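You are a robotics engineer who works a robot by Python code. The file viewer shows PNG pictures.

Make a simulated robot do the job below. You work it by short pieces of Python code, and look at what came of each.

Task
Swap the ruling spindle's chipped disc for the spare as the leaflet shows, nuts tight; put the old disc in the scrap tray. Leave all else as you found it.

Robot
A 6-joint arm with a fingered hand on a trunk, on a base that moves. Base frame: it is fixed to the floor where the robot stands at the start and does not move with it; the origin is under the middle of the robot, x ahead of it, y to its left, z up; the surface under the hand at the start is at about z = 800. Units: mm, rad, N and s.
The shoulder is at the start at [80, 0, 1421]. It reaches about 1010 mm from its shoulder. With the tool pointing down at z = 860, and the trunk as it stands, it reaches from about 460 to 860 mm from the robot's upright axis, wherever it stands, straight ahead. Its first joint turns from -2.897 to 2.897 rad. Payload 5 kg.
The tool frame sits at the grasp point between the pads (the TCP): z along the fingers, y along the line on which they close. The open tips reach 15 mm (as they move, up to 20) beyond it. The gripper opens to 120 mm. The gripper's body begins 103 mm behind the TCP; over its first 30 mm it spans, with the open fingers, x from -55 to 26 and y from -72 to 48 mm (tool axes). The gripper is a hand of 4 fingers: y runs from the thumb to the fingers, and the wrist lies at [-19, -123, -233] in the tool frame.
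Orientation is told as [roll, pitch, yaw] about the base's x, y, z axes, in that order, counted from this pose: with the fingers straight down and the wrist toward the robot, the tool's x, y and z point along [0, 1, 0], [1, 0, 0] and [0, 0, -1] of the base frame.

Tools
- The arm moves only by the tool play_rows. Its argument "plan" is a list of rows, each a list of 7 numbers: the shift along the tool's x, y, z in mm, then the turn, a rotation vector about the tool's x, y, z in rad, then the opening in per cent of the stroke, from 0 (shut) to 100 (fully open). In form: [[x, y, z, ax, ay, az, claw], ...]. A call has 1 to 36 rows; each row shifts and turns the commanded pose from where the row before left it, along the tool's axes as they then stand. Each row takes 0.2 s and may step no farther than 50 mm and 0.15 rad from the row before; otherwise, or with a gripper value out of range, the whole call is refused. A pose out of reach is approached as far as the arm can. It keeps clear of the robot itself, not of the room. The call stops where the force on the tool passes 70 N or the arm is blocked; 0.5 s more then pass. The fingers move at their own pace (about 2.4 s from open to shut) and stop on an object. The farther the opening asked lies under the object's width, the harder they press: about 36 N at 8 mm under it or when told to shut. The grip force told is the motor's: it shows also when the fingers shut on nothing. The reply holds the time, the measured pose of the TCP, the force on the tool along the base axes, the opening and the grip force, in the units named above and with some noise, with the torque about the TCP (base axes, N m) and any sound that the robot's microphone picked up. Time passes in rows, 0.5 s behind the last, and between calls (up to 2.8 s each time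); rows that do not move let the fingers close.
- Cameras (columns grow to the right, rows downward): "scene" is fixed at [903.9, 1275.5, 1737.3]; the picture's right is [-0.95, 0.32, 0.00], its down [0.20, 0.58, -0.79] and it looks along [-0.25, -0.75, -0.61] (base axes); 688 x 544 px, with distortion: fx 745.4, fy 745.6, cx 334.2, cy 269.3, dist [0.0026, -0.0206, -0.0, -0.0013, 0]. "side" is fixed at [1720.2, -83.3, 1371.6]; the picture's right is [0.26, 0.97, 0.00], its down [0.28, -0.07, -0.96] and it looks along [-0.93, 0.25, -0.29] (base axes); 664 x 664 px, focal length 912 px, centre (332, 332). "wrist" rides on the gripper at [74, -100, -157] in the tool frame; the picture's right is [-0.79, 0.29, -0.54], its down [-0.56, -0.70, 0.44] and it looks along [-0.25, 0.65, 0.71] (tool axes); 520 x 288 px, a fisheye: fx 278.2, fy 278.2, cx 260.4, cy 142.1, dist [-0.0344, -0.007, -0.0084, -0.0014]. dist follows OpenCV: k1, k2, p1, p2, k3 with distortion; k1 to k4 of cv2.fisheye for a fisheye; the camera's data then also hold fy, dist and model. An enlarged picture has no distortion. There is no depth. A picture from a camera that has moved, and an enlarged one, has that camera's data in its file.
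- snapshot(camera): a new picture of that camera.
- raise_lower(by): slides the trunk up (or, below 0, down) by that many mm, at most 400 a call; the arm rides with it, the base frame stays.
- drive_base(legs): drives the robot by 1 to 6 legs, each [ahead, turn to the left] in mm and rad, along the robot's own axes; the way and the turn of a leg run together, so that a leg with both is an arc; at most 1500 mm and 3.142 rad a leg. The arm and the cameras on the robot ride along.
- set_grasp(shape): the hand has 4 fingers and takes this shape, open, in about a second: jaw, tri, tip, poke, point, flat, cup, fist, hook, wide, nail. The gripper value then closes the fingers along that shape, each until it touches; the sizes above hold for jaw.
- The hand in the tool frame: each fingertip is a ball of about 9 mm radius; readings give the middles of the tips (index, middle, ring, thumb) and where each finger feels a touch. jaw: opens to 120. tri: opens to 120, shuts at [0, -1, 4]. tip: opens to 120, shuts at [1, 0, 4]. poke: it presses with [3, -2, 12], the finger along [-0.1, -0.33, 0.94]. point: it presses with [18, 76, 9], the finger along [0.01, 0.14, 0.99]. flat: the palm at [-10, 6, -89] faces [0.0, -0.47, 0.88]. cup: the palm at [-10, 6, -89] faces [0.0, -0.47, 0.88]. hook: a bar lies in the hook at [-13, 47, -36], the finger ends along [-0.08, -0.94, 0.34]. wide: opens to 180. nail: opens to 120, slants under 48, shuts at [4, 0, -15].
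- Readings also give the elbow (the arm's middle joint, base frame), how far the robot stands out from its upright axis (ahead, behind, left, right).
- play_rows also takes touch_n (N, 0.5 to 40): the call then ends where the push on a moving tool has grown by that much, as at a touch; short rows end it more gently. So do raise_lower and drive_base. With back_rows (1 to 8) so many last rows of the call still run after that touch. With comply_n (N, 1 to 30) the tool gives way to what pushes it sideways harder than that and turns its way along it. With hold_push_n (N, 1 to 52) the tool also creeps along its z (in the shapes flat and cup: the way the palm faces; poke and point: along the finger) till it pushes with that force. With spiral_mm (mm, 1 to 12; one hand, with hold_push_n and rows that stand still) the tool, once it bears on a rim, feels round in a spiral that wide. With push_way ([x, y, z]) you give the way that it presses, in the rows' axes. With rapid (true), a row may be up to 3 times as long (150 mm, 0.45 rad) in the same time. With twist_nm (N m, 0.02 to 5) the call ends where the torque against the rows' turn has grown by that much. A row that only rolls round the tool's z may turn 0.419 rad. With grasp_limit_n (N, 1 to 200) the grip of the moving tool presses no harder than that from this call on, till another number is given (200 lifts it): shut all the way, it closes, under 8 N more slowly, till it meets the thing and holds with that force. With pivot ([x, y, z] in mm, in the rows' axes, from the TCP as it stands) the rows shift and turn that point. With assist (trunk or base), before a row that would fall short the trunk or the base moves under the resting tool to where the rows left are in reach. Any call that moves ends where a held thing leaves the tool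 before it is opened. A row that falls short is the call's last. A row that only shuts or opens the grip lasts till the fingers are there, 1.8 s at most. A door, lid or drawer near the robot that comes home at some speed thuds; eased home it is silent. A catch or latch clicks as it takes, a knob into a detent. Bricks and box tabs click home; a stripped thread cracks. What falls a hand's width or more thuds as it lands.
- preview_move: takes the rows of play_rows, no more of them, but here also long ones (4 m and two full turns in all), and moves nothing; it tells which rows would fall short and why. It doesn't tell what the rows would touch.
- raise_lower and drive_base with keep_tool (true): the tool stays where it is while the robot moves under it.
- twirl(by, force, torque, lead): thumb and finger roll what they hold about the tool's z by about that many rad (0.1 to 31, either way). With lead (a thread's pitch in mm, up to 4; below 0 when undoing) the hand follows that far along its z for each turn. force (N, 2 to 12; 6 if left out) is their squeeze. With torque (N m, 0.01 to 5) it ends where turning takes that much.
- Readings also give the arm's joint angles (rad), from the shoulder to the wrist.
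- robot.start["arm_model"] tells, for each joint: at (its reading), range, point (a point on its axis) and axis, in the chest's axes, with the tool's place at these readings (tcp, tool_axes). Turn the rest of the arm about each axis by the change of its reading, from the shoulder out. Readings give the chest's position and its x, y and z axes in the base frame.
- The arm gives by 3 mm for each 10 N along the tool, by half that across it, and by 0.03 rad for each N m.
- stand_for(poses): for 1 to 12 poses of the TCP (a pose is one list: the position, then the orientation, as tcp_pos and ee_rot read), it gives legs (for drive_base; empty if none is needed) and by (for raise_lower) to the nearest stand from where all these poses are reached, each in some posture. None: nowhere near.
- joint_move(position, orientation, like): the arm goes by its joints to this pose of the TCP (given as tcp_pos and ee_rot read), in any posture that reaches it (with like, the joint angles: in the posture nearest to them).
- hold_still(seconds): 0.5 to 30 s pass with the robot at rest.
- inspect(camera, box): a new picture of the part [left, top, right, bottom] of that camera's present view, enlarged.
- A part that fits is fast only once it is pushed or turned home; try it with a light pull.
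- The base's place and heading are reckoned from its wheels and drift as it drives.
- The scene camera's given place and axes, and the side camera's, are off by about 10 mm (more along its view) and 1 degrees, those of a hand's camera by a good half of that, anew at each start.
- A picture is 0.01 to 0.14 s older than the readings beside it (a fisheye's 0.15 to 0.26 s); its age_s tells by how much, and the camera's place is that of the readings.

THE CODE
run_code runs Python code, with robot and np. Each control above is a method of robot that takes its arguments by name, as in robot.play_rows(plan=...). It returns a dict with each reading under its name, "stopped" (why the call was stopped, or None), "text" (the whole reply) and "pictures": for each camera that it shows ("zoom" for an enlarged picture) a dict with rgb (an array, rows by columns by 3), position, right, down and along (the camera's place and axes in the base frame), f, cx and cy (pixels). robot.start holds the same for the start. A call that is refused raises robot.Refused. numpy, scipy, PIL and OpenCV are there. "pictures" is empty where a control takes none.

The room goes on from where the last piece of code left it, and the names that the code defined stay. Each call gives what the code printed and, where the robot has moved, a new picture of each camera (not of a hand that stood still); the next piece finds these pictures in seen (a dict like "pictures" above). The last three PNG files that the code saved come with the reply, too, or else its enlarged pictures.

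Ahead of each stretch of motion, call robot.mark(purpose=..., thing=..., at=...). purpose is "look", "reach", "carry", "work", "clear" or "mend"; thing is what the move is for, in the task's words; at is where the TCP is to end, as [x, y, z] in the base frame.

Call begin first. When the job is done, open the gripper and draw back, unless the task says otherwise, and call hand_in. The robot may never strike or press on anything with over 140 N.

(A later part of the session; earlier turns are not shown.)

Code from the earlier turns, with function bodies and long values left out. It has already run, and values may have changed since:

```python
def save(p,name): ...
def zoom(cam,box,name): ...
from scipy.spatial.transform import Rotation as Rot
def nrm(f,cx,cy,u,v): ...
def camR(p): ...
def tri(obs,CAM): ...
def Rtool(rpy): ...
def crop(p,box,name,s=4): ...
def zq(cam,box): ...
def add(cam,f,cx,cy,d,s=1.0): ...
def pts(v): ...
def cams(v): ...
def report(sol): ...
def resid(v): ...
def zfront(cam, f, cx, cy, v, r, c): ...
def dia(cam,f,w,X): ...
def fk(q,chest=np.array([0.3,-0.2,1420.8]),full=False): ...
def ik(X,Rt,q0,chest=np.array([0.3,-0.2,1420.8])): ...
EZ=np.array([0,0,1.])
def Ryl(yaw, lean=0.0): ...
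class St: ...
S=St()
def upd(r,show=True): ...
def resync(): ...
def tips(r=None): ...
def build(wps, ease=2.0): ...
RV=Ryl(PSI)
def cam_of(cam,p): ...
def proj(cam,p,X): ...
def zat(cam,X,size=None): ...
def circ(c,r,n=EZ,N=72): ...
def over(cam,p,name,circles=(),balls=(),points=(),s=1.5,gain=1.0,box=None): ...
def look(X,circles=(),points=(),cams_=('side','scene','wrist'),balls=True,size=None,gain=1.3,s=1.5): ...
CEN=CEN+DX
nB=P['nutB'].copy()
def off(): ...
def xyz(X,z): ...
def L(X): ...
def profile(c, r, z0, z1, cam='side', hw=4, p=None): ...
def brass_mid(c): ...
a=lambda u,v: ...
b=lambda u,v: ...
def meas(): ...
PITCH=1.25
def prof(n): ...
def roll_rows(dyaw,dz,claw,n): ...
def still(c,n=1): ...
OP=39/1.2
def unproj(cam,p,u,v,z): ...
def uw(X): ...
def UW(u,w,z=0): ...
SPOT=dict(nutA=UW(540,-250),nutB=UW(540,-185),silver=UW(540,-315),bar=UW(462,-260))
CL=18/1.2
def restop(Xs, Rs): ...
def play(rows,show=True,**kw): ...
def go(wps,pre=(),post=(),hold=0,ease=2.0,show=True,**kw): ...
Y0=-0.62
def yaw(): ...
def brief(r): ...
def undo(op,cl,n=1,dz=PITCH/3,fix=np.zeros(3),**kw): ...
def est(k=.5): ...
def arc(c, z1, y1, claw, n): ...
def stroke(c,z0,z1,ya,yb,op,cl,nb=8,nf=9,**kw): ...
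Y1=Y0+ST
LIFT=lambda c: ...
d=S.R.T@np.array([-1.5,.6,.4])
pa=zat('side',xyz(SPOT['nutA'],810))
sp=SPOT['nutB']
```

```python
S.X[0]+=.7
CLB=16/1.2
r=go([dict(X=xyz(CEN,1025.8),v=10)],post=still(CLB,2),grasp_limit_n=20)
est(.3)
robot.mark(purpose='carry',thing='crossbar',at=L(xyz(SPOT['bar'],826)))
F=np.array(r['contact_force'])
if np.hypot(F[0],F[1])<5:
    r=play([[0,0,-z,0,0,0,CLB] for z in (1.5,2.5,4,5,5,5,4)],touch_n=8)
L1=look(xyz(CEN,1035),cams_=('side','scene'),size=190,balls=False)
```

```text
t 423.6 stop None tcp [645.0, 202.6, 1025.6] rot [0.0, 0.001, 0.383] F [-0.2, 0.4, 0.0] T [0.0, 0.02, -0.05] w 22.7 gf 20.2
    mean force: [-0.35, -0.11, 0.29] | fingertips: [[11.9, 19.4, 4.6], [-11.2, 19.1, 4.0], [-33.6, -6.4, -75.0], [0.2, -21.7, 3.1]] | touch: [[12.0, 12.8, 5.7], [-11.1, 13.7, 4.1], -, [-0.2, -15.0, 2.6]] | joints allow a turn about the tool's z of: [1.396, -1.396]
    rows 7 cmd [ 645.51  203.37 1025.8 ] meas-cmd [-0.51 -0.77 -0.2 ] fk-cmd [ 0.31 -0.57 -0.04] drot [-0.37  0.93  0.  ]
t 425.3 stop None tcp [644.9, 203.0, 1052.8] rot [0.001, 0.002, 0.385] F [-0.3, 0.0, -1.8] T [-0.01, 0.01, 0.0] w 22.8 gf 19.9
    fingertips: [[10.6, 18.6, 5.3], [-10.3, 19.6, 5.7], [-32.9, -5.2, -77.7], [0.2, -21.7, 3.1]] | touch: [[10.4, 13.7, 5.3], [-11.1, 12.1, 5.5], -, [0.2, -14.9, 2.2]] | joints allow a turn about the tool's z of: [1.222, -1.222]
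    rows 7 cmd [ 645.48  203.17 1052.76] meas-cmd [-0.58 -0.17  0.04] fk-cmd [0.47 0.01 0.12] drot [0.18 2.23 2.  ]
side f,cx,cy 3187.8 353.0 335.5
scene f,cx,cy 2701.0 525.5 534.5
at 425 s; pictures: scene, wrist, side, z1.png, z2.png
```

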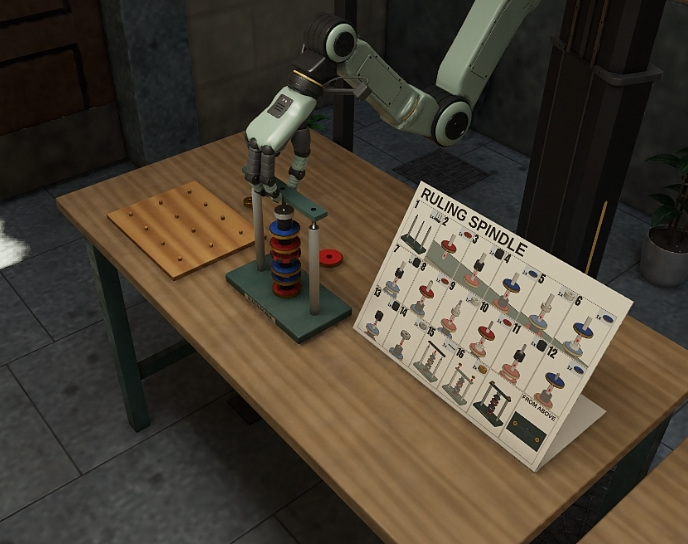

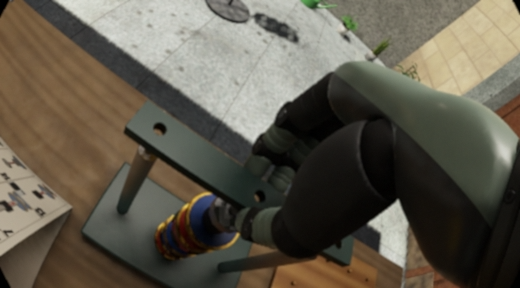

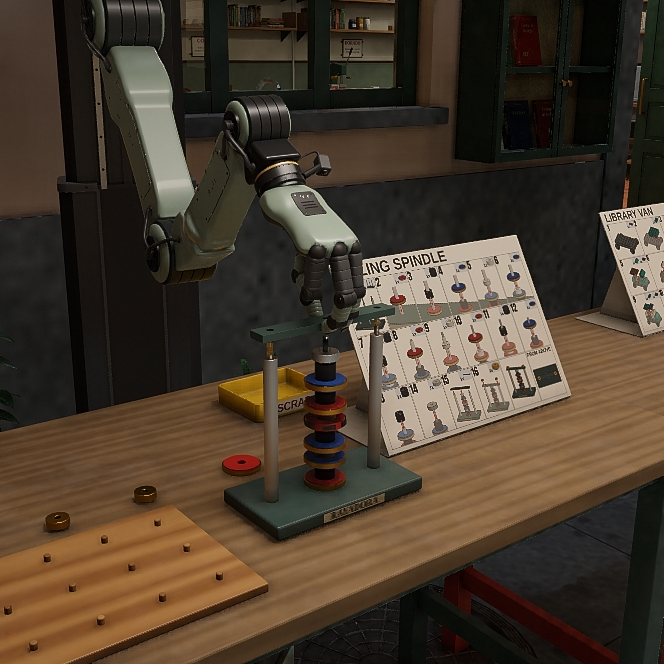

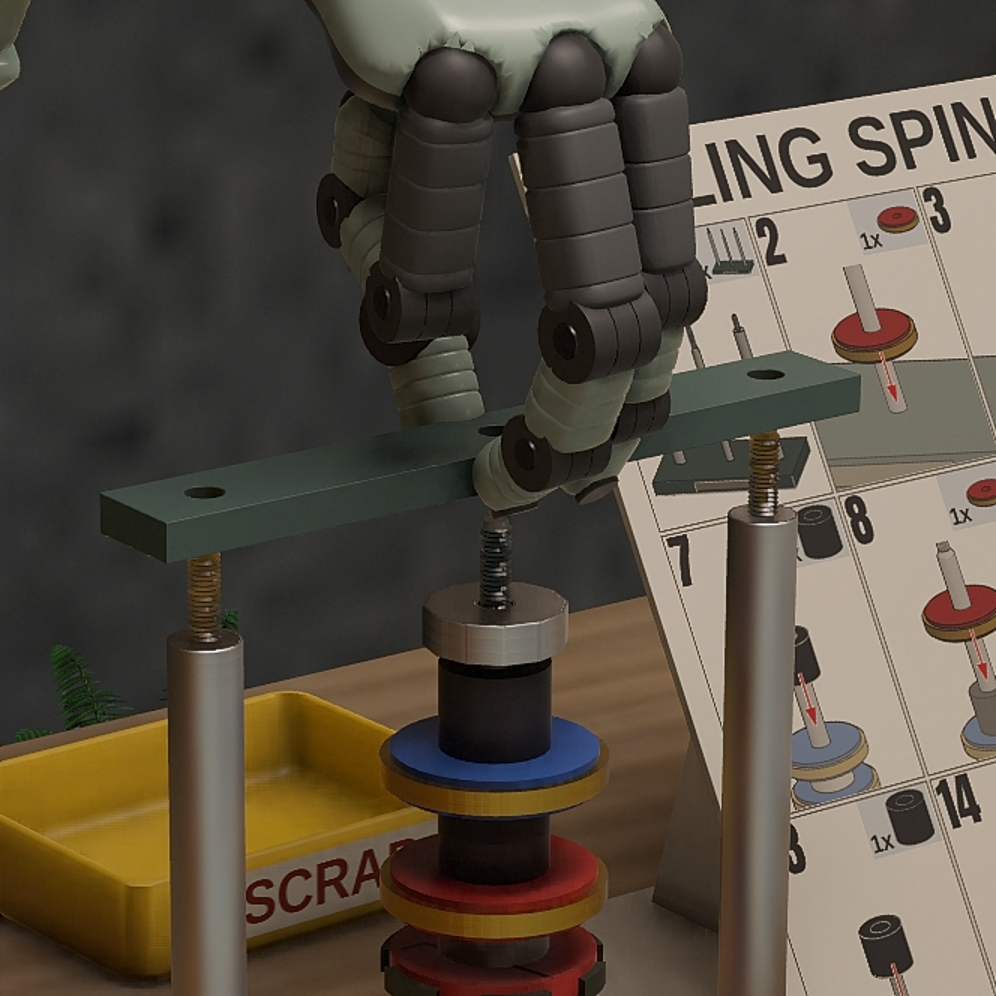

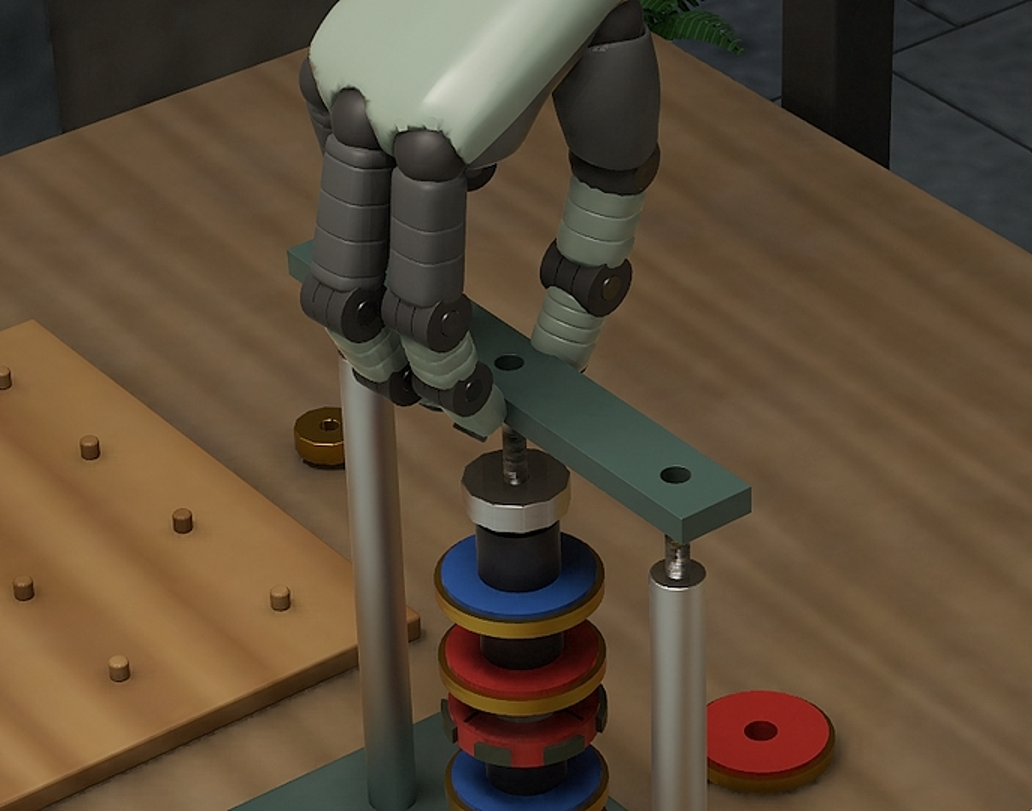

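```python
sp=SPOT['bar']
r=go([dict(X=xyz(CEN,1068),b=12,v=14),dict(X=UW(570,-200,1062),b=70),dict(X=xyz(sp,900),b=60),dict(X=xyz(sp,833),v=22)]); est()
r=go([dict(X=xyz(sp,822),v=3)],ease=0,touch_n=2.5)
L1=look(xyz(sp,825),cams_=('side',),size=200,balls=False)
```

```text
t 429.4 stop None tcp [617.3, -85.3, 833.1] rot [0.001, 0.002, 0.385] F [-0.3, -0.3, -0.7] T [0.0, -0.01, 0.04] w 22.7 gf 20.2
    fingertips: [[10.6, 18.6, 5.3], [-10.3, 19.6, 5.7], [-32.9, -5.2, -77.7], [0.2, -21.7, 3.1]] | touch: [[11.2, 13.6, 4.9], [-11.3, 12.9, 3.7], -, [0.1, -14.7, 2.8]] | joints allow a turn about the tool's z of: [3.491, -2.094]
    rows 18 cmd [616.72 -85.74 833.  ] meas-cmd [0.58 0.44 0.1 ] fk-cmd [ 1.25 -0.06  0.09] drot [0.18 2.23 2.  ]
t 430.8 stop stopped in row 4: the force on the tool changed by as much as was asked; the commanded pose now lies on the row's line, as far along as the tool got tcp [617.5, -86.1, 823.7] rot [0.001, 0.002, 0.385] F [0.5, 1.1, -1.7] T [0.01, 0.0, 0.02] w 22.8 gf 19.9
    fingertips: [[10.6, 18.6, 5.3], [-10.9, 18.6, 4.2], [-32.9, -5.2, -77.7], [0.2, -21.7, 3.1]] | touch: [[10.4, 13.2, 4.0], [-11.3, 12.6, 4.6], -, [-0.4, -14.6, 3.7]] | joints allow a turn about the tool's z of: [3.316, -1.92] | stopped in row 4: the force on the tool changed by as much as was asked; the commanded pose now lies on the row's line, as far along as the tool got
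    rows 4 cmd [616.83 -85.72 824.49] meas-cmd [ 0.67 -0.38 -0.79] fk-cmd [1.12 0.16 0.67] drot [0.18 2.23 2.  ]
side f,cx,cy 3028.4 1095.6 -212.5
at 431 s; pictures: scene, wrist, side, z1.png
```

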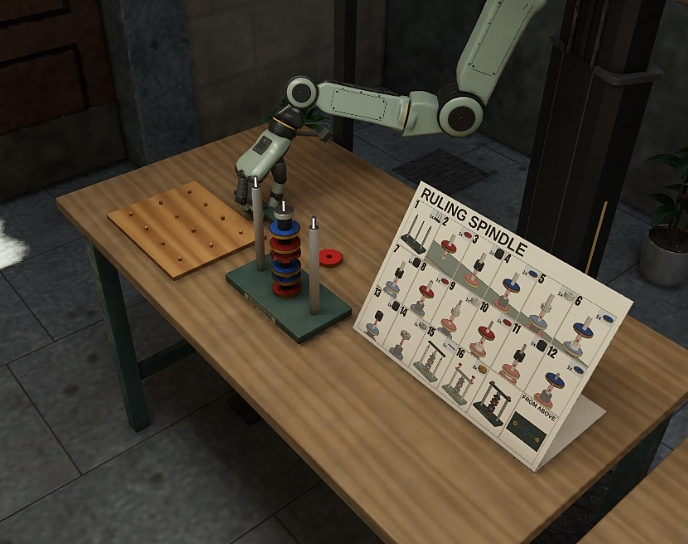

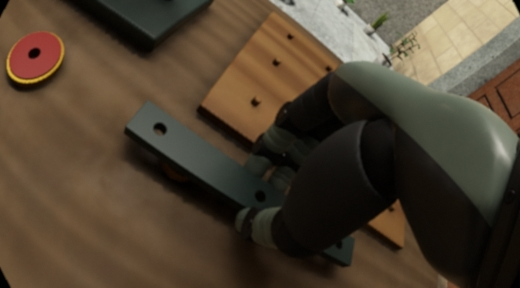

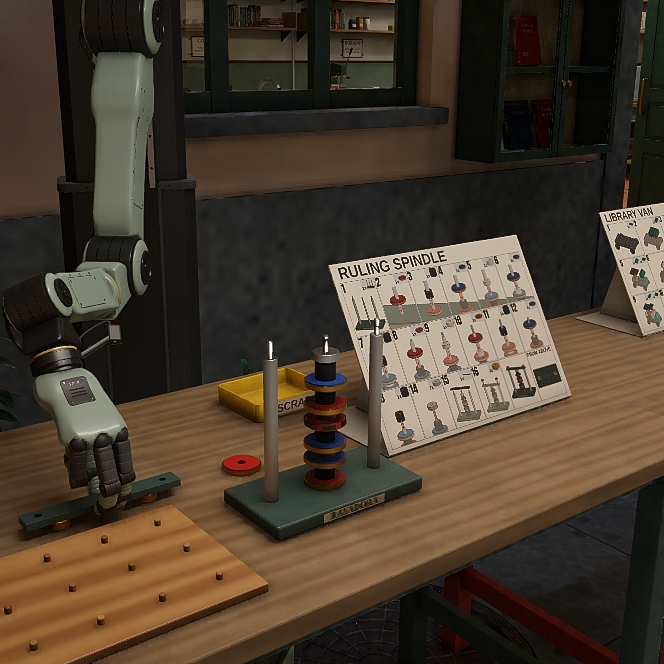

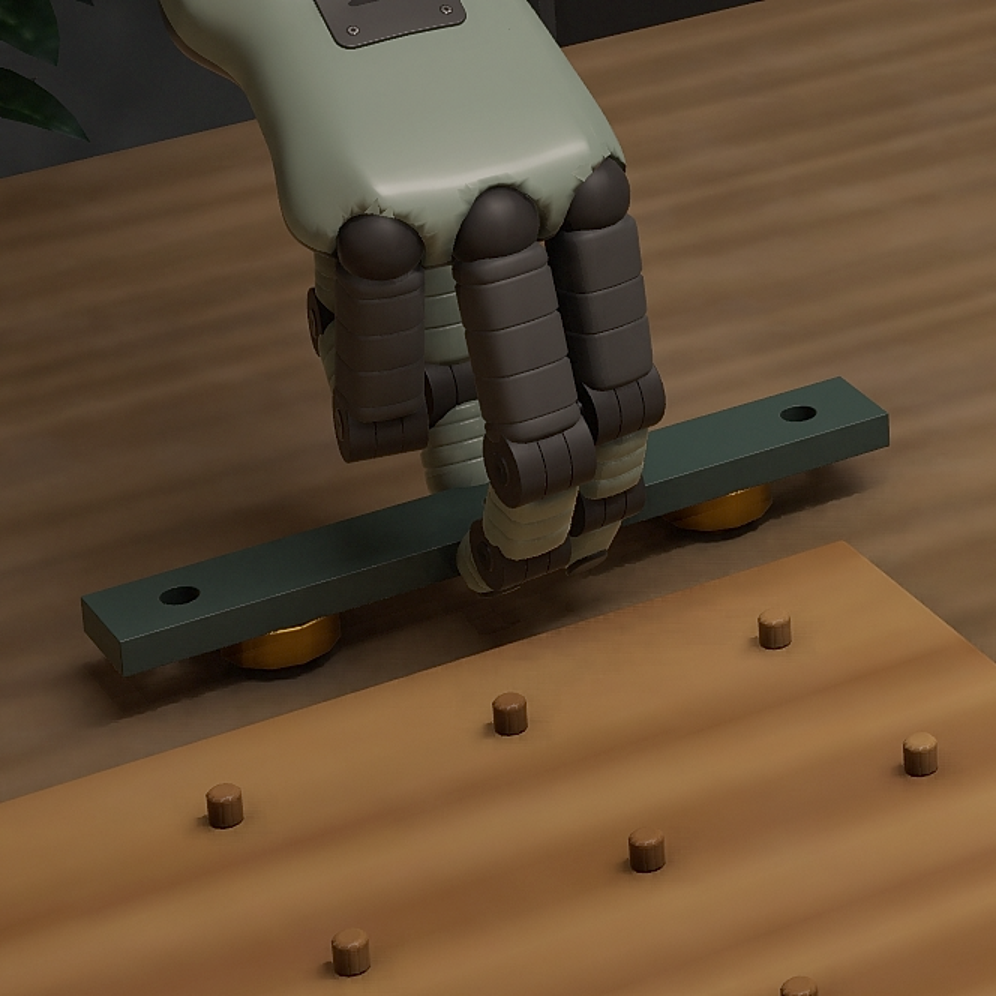

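```python
def silver_bot(p=None):
    zs,col=profile(CEN,17.6,990,1030,p=p); y=col.mean(1)
    k=np.r_[-np.ones(10),np.ones(10)]/10; g=np.convolve(y,-k,'same'); g2=np.convolve(y,np.ones(80)/80,'same')
    sc_=g[:-45]+ .3*g2[45:]; i=np.argmax(sc_[15:200])+15
    return zs[i]
print('silver bottom',silver_bot())
BARPOSE=(S.X.copy(),S.R.copy())
OPS=48/1.2; CLS=22/1.2
robot.mark(purpose='clear',thing='crossbar',at=L(xyz(sp,860)))
r=play(still(OPS),show=False)
robot.mark(purpose='reach',thing='steel nut on the spindle',at=L(xyz(CEN,1008.5)))
r=go([dict(X=xyz(sp,880),b=30,v=25),dict(X=UW(560,-200,1080),R=Ryl(.1),b=90),dict(X=xyz(CEN,1078),R=Ryl(Y0),b=30),dict(X=xyz(CEN,1008.5),v=15)]); est()
L1=look(xyz(CEN,1010),circles=[(xyz(CEN,1007),17.8)])
```

```text
silver bottom 997.6000000000017
t 436.8 stop None tcp [644.3, 203.5, 1008.2] rot [-0.004, 0.005, -0.619] F [-0.7, -0.2, -0.4] T [-0.03, 0.02, -0.03] w 48.8 gf 0.1
    fingertips: [[11.6, 33.5, 5.0], [-11.2, 33.0, 4.4], [-33.1, -8.3, -64.7], [0.2, -33.3, 3.2]] | joints allow a turn about the tool's z of: [0.349, -2.443]
    rows 21 cmd [ 645.51  203.37 1008.5 ] meas-cmd [-1.21  0.13 -0.3 ] fk-cmd [-0.31  0.42  0.96] drot [-0.35  6.39  1.01]
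side f,cx,cy 5506.1 374.3 229.4
scene f,cx,cy 4500.9 646.8 637.4
wrist f,cx,cy 1012.6 257.3 42.6
at 437 s; pictures: scene, wrist, side, z1.png, z2.png, z3.png
```

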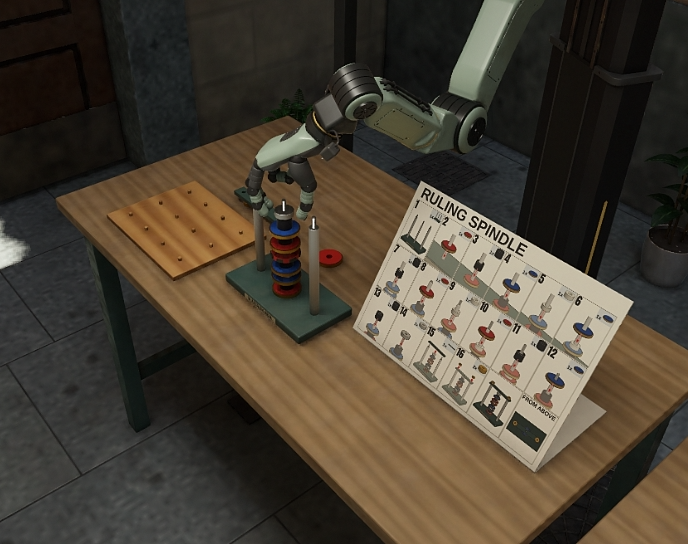

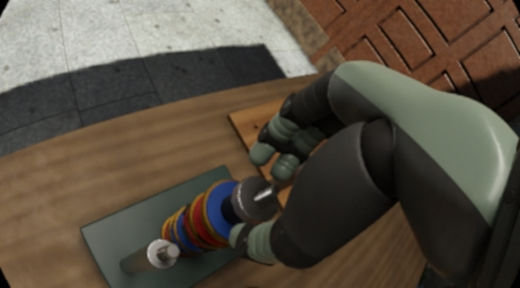

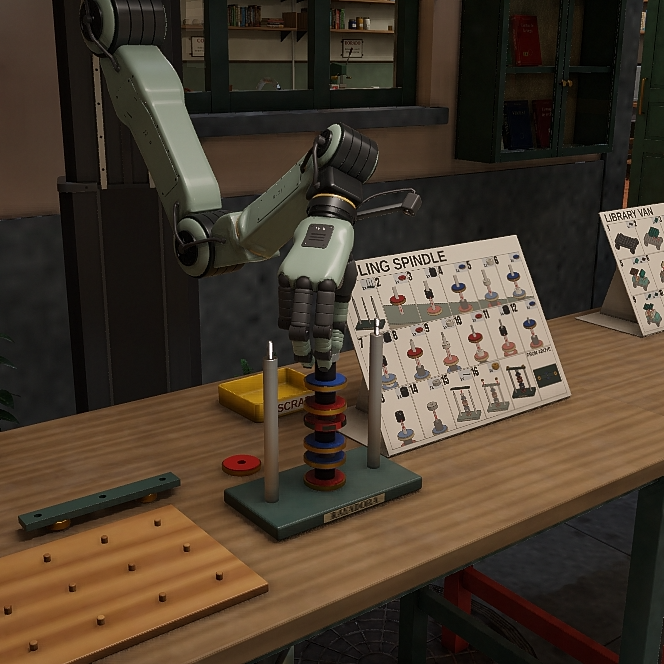

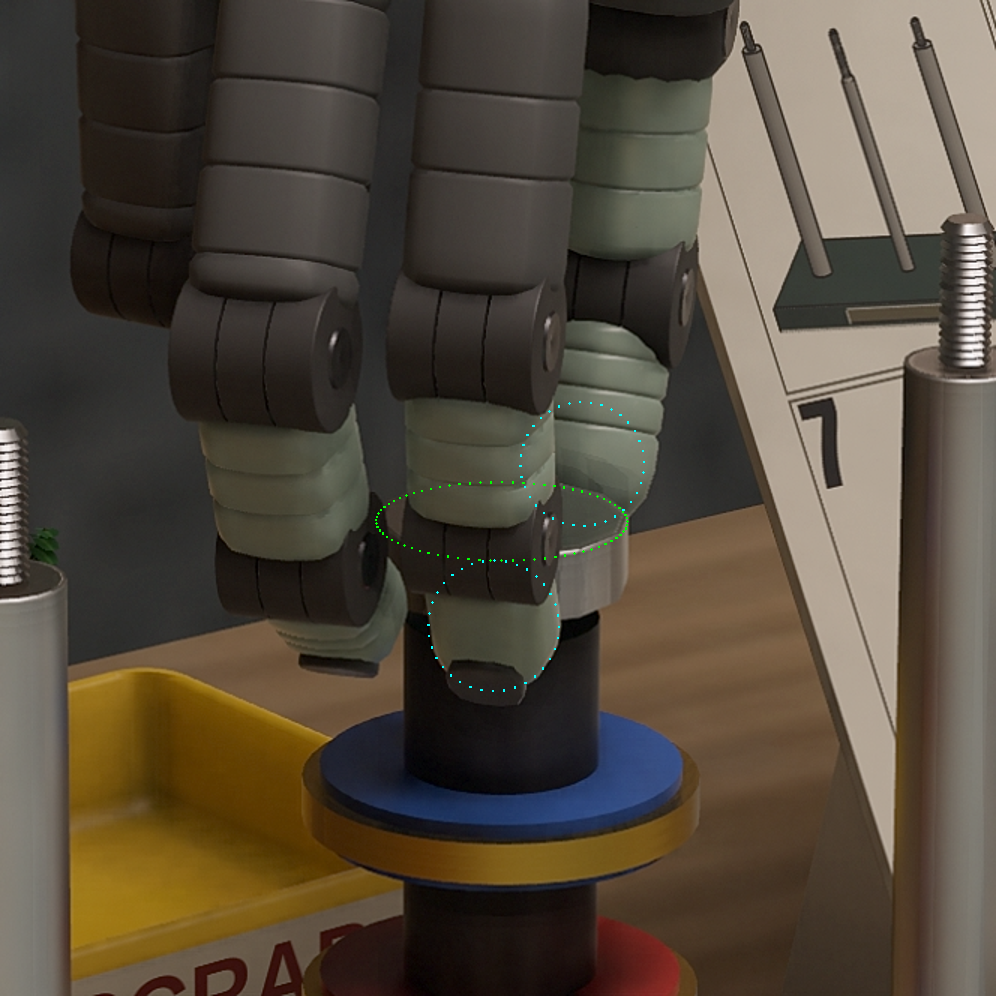

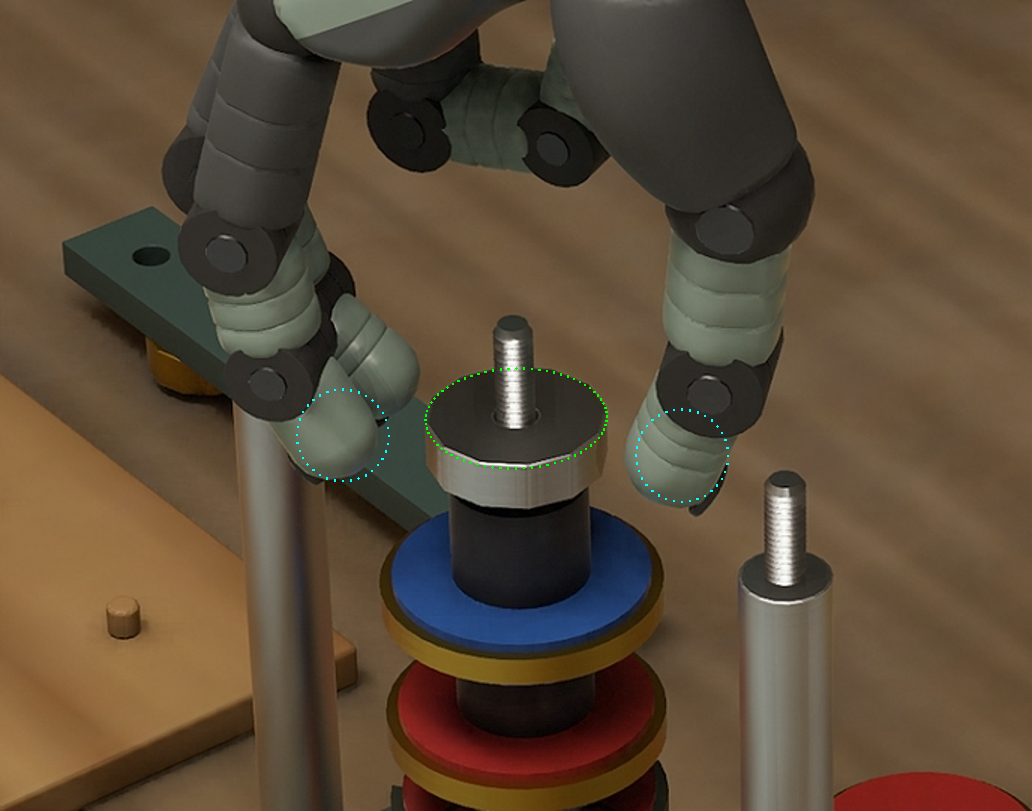

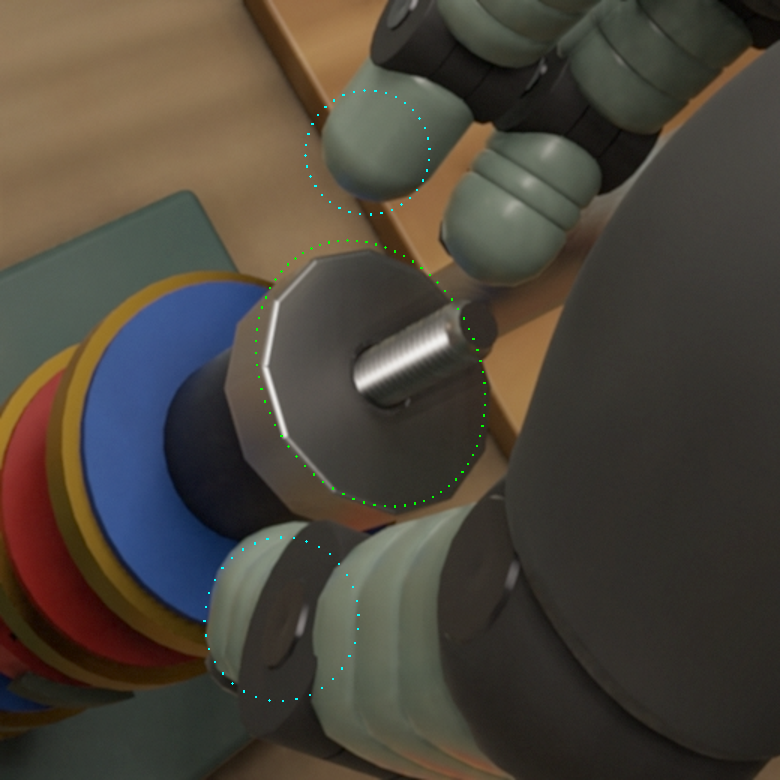

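```python
S.X+=np.array([.4,0,.4])
robot.mark(purpose='work',thing='steel nut on the spindle',at=L(xyz(CEN,1013)))
zs0=1008.5
f,_,_=arc(CEN,zs0+PITCH/3,Y1,CLS,11)
r=play(still(CLS)+f,show=False,grasp_limit_n=14); print(brief(r),'bot',round(silver_bot(),2),est(.3))
for i in range(1,4):
    r=stroke(CEN,zs0+i*PITCH/3,zs0+(i+1)*PITCH/3,Y0,Y1,OPS,CLS,grasp_limit_n=9); print(i+1,brief(r),'bot',round(silver_bot(),2),est(.3))
    if r['stopped'] or np.linalg.norm(r['contact_force'])>8: break
L1=look(xyz(CEN,1010),circles=[(xyz(CEN,1007),17.8)],cams_=('side',))
```

```text
t 440.4 stop None F [-5.4, 0.0, 0.4] T [0.07, 0.01, -0.05] gf 14.2 z 1008.9 d [-1.51 -0.57  0.18] [-3.24 -0.45 -0.21] touch: [[6.6, 16.2, 3.7], [-7.8, 15.7, 4.5], -, [0.0, -16.9, 3.4]] bot 998.0 [-1.56 -0.51 -0.13]
2 t 447.6 stop None F [-3.5, -1.7, 1.0] T [0.0, -0.01, 0.0] gf 9.1 z 1009.3 d [-0.71 -1.37  0.87] [-0.38 -1.22  1.51] touch: [[9.2, 16.3, 3.9], [-8.4, 15.1, 3.4], -, [3.4, -17.0, 3.1]] bot 998.4 [-0.02 -1.04  0.89]
3 t 455.1 stop None F [-5.2, -1.9, 0.1] T [-0.01, 0.0, -0.04] gf 9.0 z 1009.8 d [-1.91 -2.67  0.15] [-2.42 -1.81  0.77] touch: [[9.2, 15.6, 5.0], [-8.8, 15.6, 4.4], -, [0.5, -16.4, 3.9]] bot 998.7 [-1.38 -1.96  0.43]
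4 t 461.9 stop None F [-6.5, -0.7, 1.6] T [-0.02, 0.05, 0.0] gf 9.3 z 1010.2 d [-1.21 -0.87  0.83] [-2.4  -0.5   0.37] touch: [[8.1, 14.8, 4.4], [-8.1, 16.0, 3.4], -, [0.9, -17.6, 3.3]] bot 999.2 [-0.83 -0.58  0.12]
side f,cx,cy 5506.1 374.3 229.4
at 462 s; pictures: scene, wrist, side, z1.png
```

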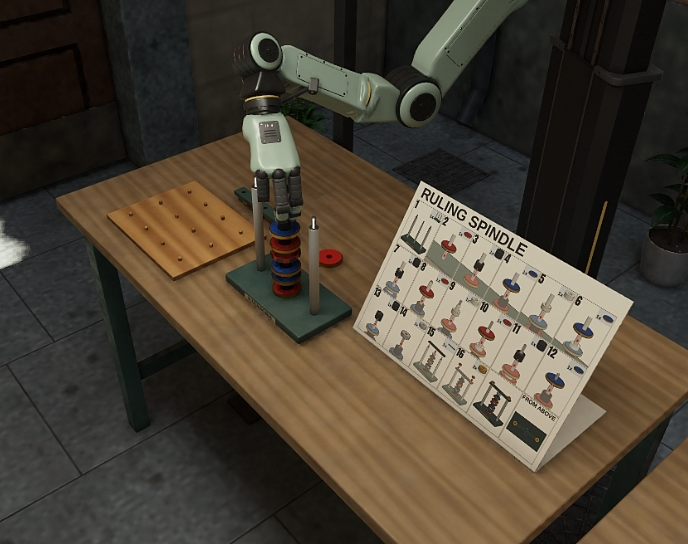

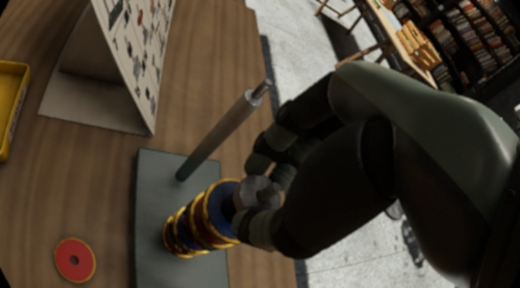

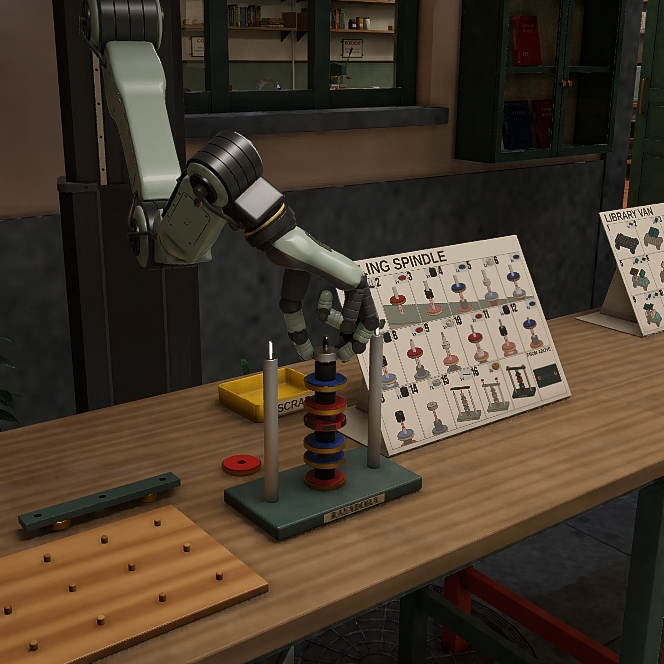

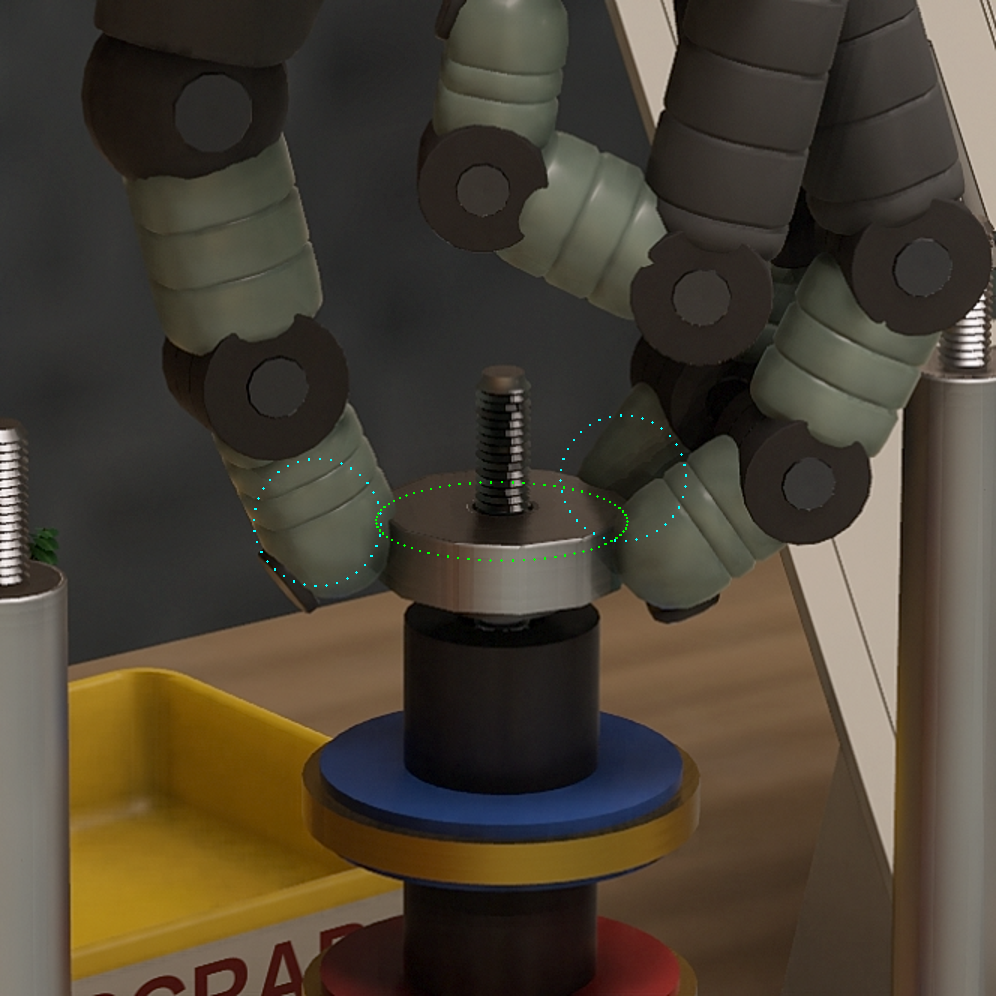

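```python
R30=Rot.from_euler('z',np.radians(30)).as_matrix()
dc=np.array([-1.2,-1.0,0]); prev=999.2
for i in range(4,15):
    r=stroke(CEN+dc,zs0-.4+i*PITCH/3,zs0-.4+(i+1)*PITCH/3,Y0,Y1,OPS,CLS); b=silver_bot()
    F=np.array(r['contact_force']); print(i+1,brief(r),'bot',round(b,2),dc)
    dc+=.15*R30@(F*[1,1,0]); dc=np.clip(dc,-3,3)
    if r['stopped'] or np.linalg.norm(F)>9 or b-prev<.22 or b>1002.5: break
    prev=b
L1=look(xyz(CEN,1010),circles=[(xyz(CEN,1007),17.8)],cams_=('side','scene'))
```

```text
5 t 468.8 stop None F [-0.6, -0.1, 0.5] T [0.0, 0.06, -0.03] gf 8.2 z 1010.2 d [0.49 0.03 0.12] [0.29 0.99 0.34] touch: [[7.1, 17.7, 5.3], [-6.5, 15.6, 4.2], -, [2.0, -16.7, 3.1]] bot 999.5 [-1.2 -1.   0. ]
6 t 475.0 stop None F [-1.2, 0.8, 0.2] T [0.01, 0.01, -0.04] gf 9.1 z 1010.6 d [ 0.07 -0.31  0.  ] [-0.69  1.04  0.34] touch: [[9.0, 15.4, 5.0], [-7.3, 16.4, 4.4], -, [1.8, -17.8, 3.2]] bot 999.9 [-1.27 -1.06  0.  ]
7 t 481.5 stop None F [-2.8, 0.1, -0.4] T [0.01, 0.03, 0.0] gf 9.5 z 1011.0 d [ 0.98 -1.12 -0.32] [-1.29  0.34 -0.52] touch: [[9.5, 16.3, 4.0], [-9.8, 16.0, 3.8], -, [-0.2, -16.3, 2.7]] bot 1000.3 [-1.49 -1.04  0.  ]
8 t 488.0 stop None F [-1.8, -2.4, 1.1] T [-0.03, 0.02, -0.07] gf 9.0 z 1011.4 d [ 1.75 -1.43 -0.23] [0.05 0.34 0.85] touch: [[8.5, 16.4, 4.3], [-7.4, 16.8, 4.1], -, [0.2, -16.1, 2.4]] bot 1000.7 [-1.86 -1.24  0.  ]
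9 t 494.3 stop None F [1.1, 2.3, 0.3] T [0.0, 0.01, -0.04] gf 9.4 z 1011.9 d [-0.59  0.22  0.55] [0.17 1.48 1.37] touch: [[6.8, 16.9, 4.5], [-7.8, 15.8, 3.9], -, [1.2, -16.2, 3.4]] bot 1000.5 [-1.91 -1.69  0.  ]
side f,cx,cy 5506.1 374.3 229.4
scene f,cx,cy 4500.9 646.8 637.4
at 494 s; pictures: scene, wrist, side, z1.png, z2.png
```

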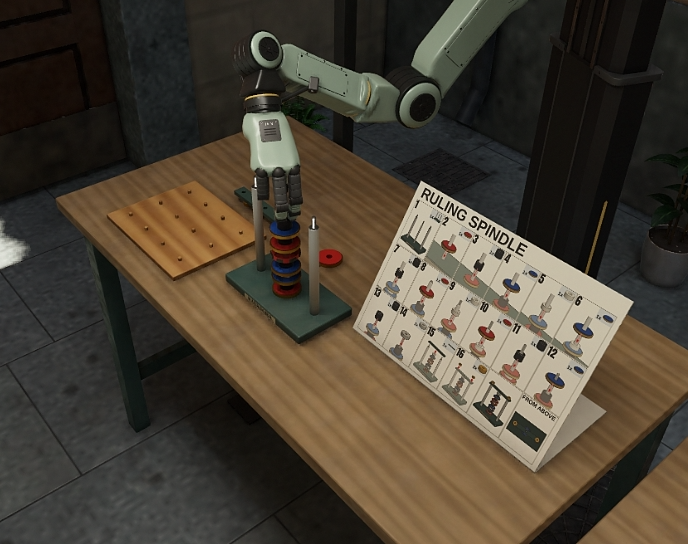

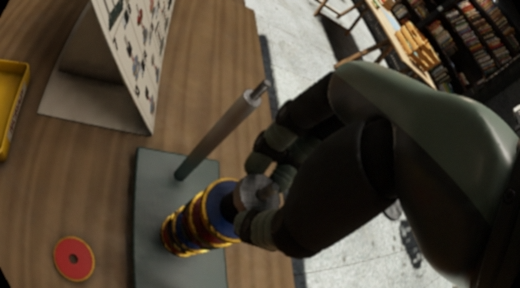

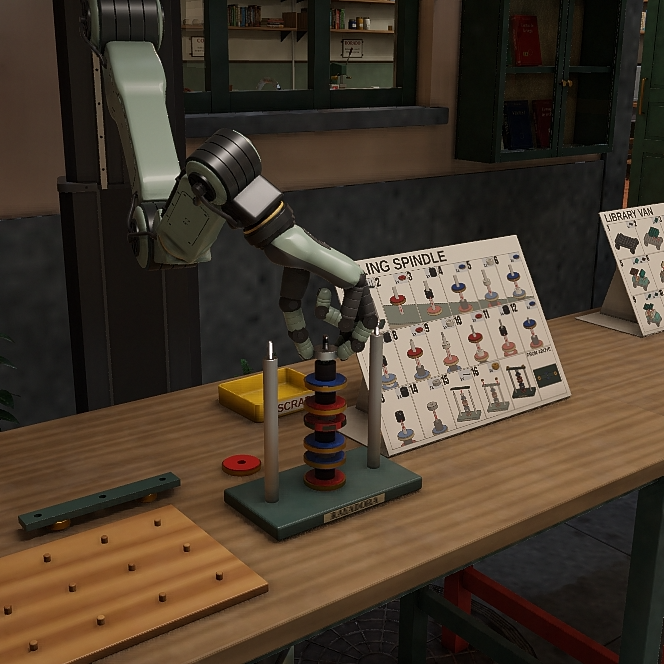

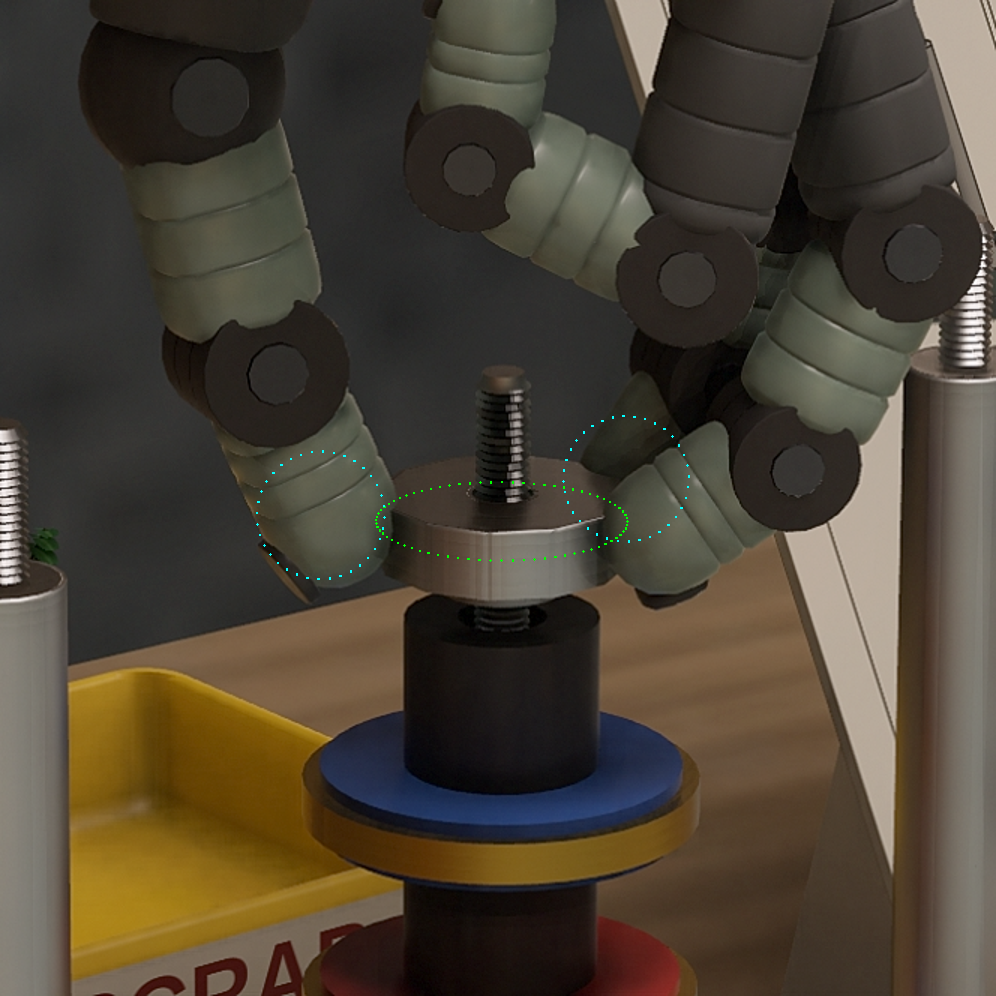

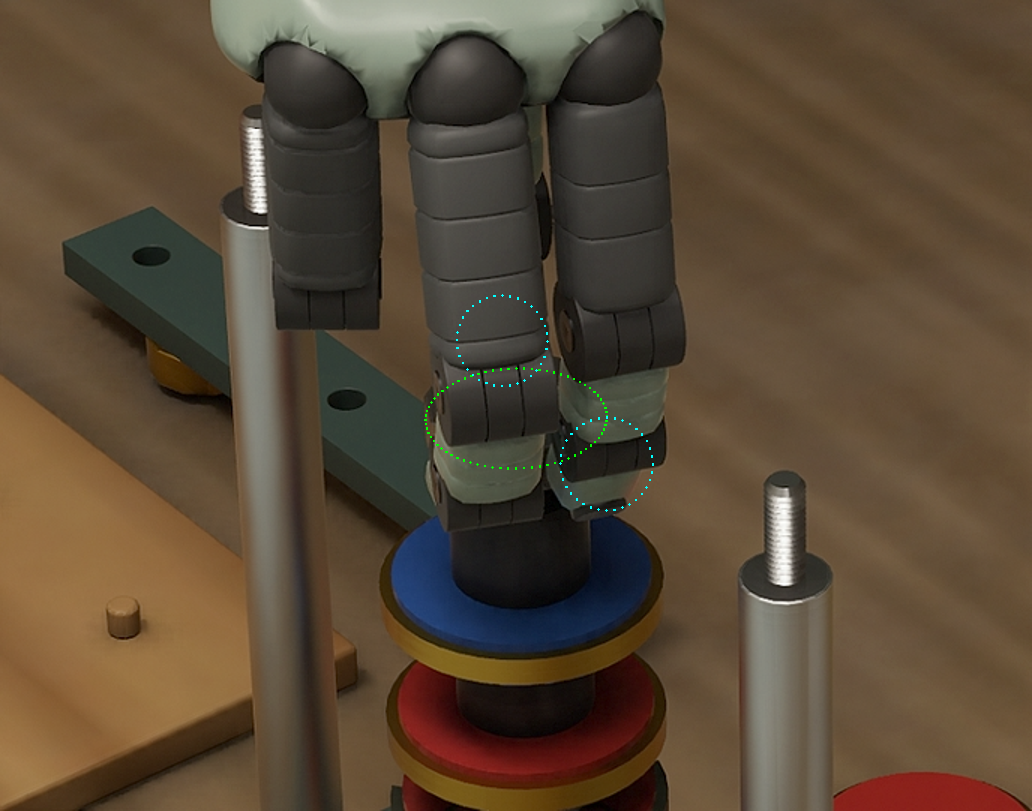

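```python
def silver_top(p=None):
    zs,col=profile(CEN,17.4,992,1025,p=p); y=col.mean(1)
    k=np.r_[-np.ones(5),np.ones(5)]/5; g=np.convolve(y,k,'same')
    m=(zs>1005)&(zs<1020); return zs[m][np.argmax(g[m])]
prev=silver_top(); print(prev, silver_top(L1['side']))
for i in range(9,15):
    r=stroke(CEN+dc,zs0-.4+i*PITCH/3,zs0-.4+(i+1)*PITCH/3,Y0,Y1,OPS,CLS); b=silver_top()
    F=np.array(r['contact_force']); print(i+1,brief(r),'top',round(b,2),round(silver_bot(),2),dc)
    dc+=.15*R30@(F*[1,1,0]); dc=np.clip(dc,-3,3)
    if r['stopped'] or np.linalg.norm(F)>9 or b-prev<.18 or i>=12: break
    prev=b
L1=look(xyz(CEN,1010),circles=[(xyz(CEN,1007),17.8)],cams_=('side',))
```

```text
1011.3000000000044 1011.3000000000044
10 t 500.6 stop None F [-0.2, 1.3, -0.5] T [0.08, 0.03, -0.06] gf 5.9 z 1012.3 d [-0.76  0.04  0.03] [-0.22  0.92  0.43] touch: [[7.9, 16.2, 4.6], [-8.9, 16.3, 4.0], -, [1.3, -17.6, 3.4]] top 1011.7 1000.8 [-1.94 -1.31  0.  ]
11 t 507.2 stop None F [0.3, 1.3, 0.7] T [0.04, 0.01, -0.02] gf 8.2 z 1012.7 d [0.66 0.08 2.02] [0.13 0.94 0.72] touch: [[8.9, 16.2, 3.7], [-9.6, 15.6, 4.3], -, [-1.2, -17.2, 3.1]] top 1012.1 1001.1 [-2.06 -1.15  0.  ]
12 t 513.4 stop None F [0.0, -0.4, 0.9] T [0.01, 0.01, -0.02] gf 9.1 z 1013.1 d [ 0.62 -0.21  1.8 ] [0.64 0.12 1.18] touch: [[7.4, 17.5, 5.0], [-6.9, 17.4, 3.8], -, [-0.5, -15.9, 1.7]] top 1012.5 1001.5 [-2.12 -0.96  0.  ]
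13 t 519.9 stop None F [-0.3, 0.3, 0.1] T [0.02, 0.02, -0.03] gf 6.7 z 1013.5 d [ 0.39 -0.56  0.78] [ 0.34 -0.5   0.72] touch: [[7.0, 17.0, 4.6], [-8.4, 15.6, 3.8], -, [0.5, -15.7, 2.5]] top 1012.7 1001.8 [-2.09 -1.01  0.  ]
side f,cx,cy 5506.1 374.3 229.4
at 520 s; pictures: scene, wrist, side, z1.png
```

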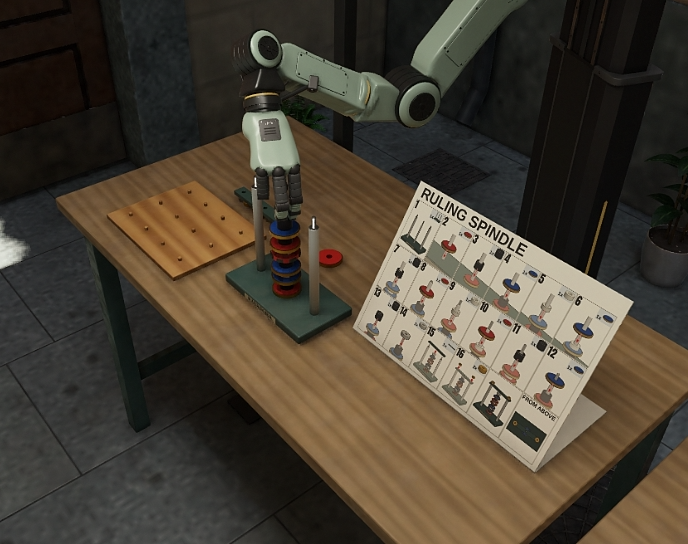

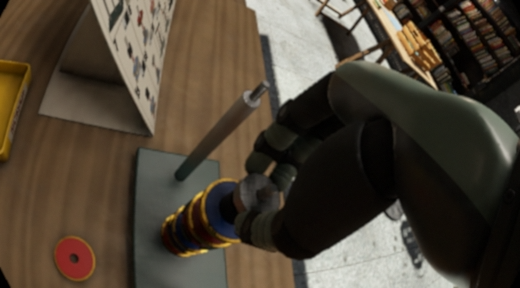

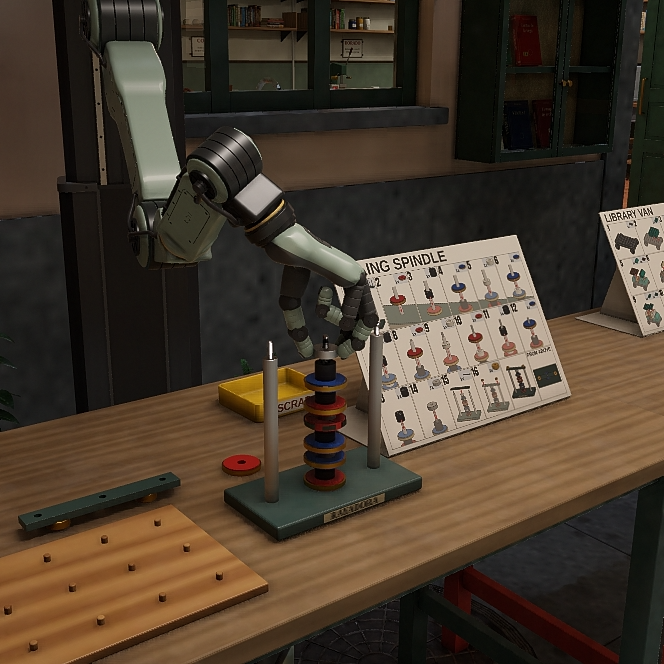

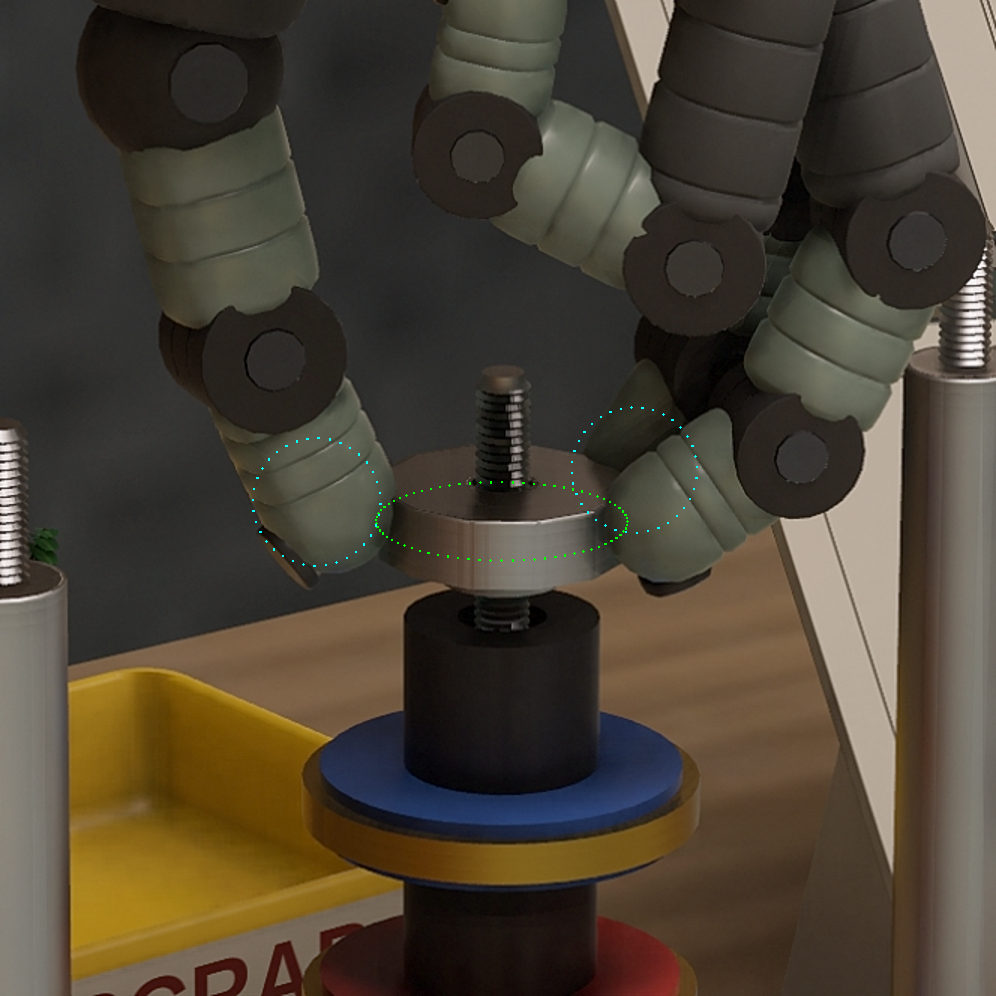

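```python
sp=SPOT['silver']
robot.mark(purpose='carry',thing='steel nut',at=L(xyz(sp,817)))
r=play([[0,0,-z,0,0,0,CLS] for z in (1.5,2.5,4,5,5,5,5,5,4)],touch_n=5)
L1=look(xyz(CEN,1030),cams_=('side',))
```

```text
t 522.1 stop None tcp [645.3, 201.7, 1051.3] rot [0.0, 0.001, 1.479] F [-0.5, 0.4, -0.1] T [-0.01, -0.01, 0.0] w 29.8 gf 9.2
    fingertips: [[11.2, 23.2, 4.8], [-10.6, 21.4, 4.9], [-33.3, -4.6, -77.7], [0.4, -24.5, 3.8]] | touch: [[7.2, 16.6, 3.7], [-7.3, 16.3, 4.2], -, [1.3, -16.4, 3.2]] | joints allow a turn about the tool's z of: [2.269, -0.175]
    rows 9 cmd [ 643.41  202.36 1050.52] meas-cmd [ 1.89 -0.66  0.78] fk-cmd [ 0.96 -0.21  0.89] drot [-1.    0.09  4.6 ]
side f,cx,cy 5506.1 368.2 319.9
at 522 s; pictures: scene, wrist, side, z1.png
```

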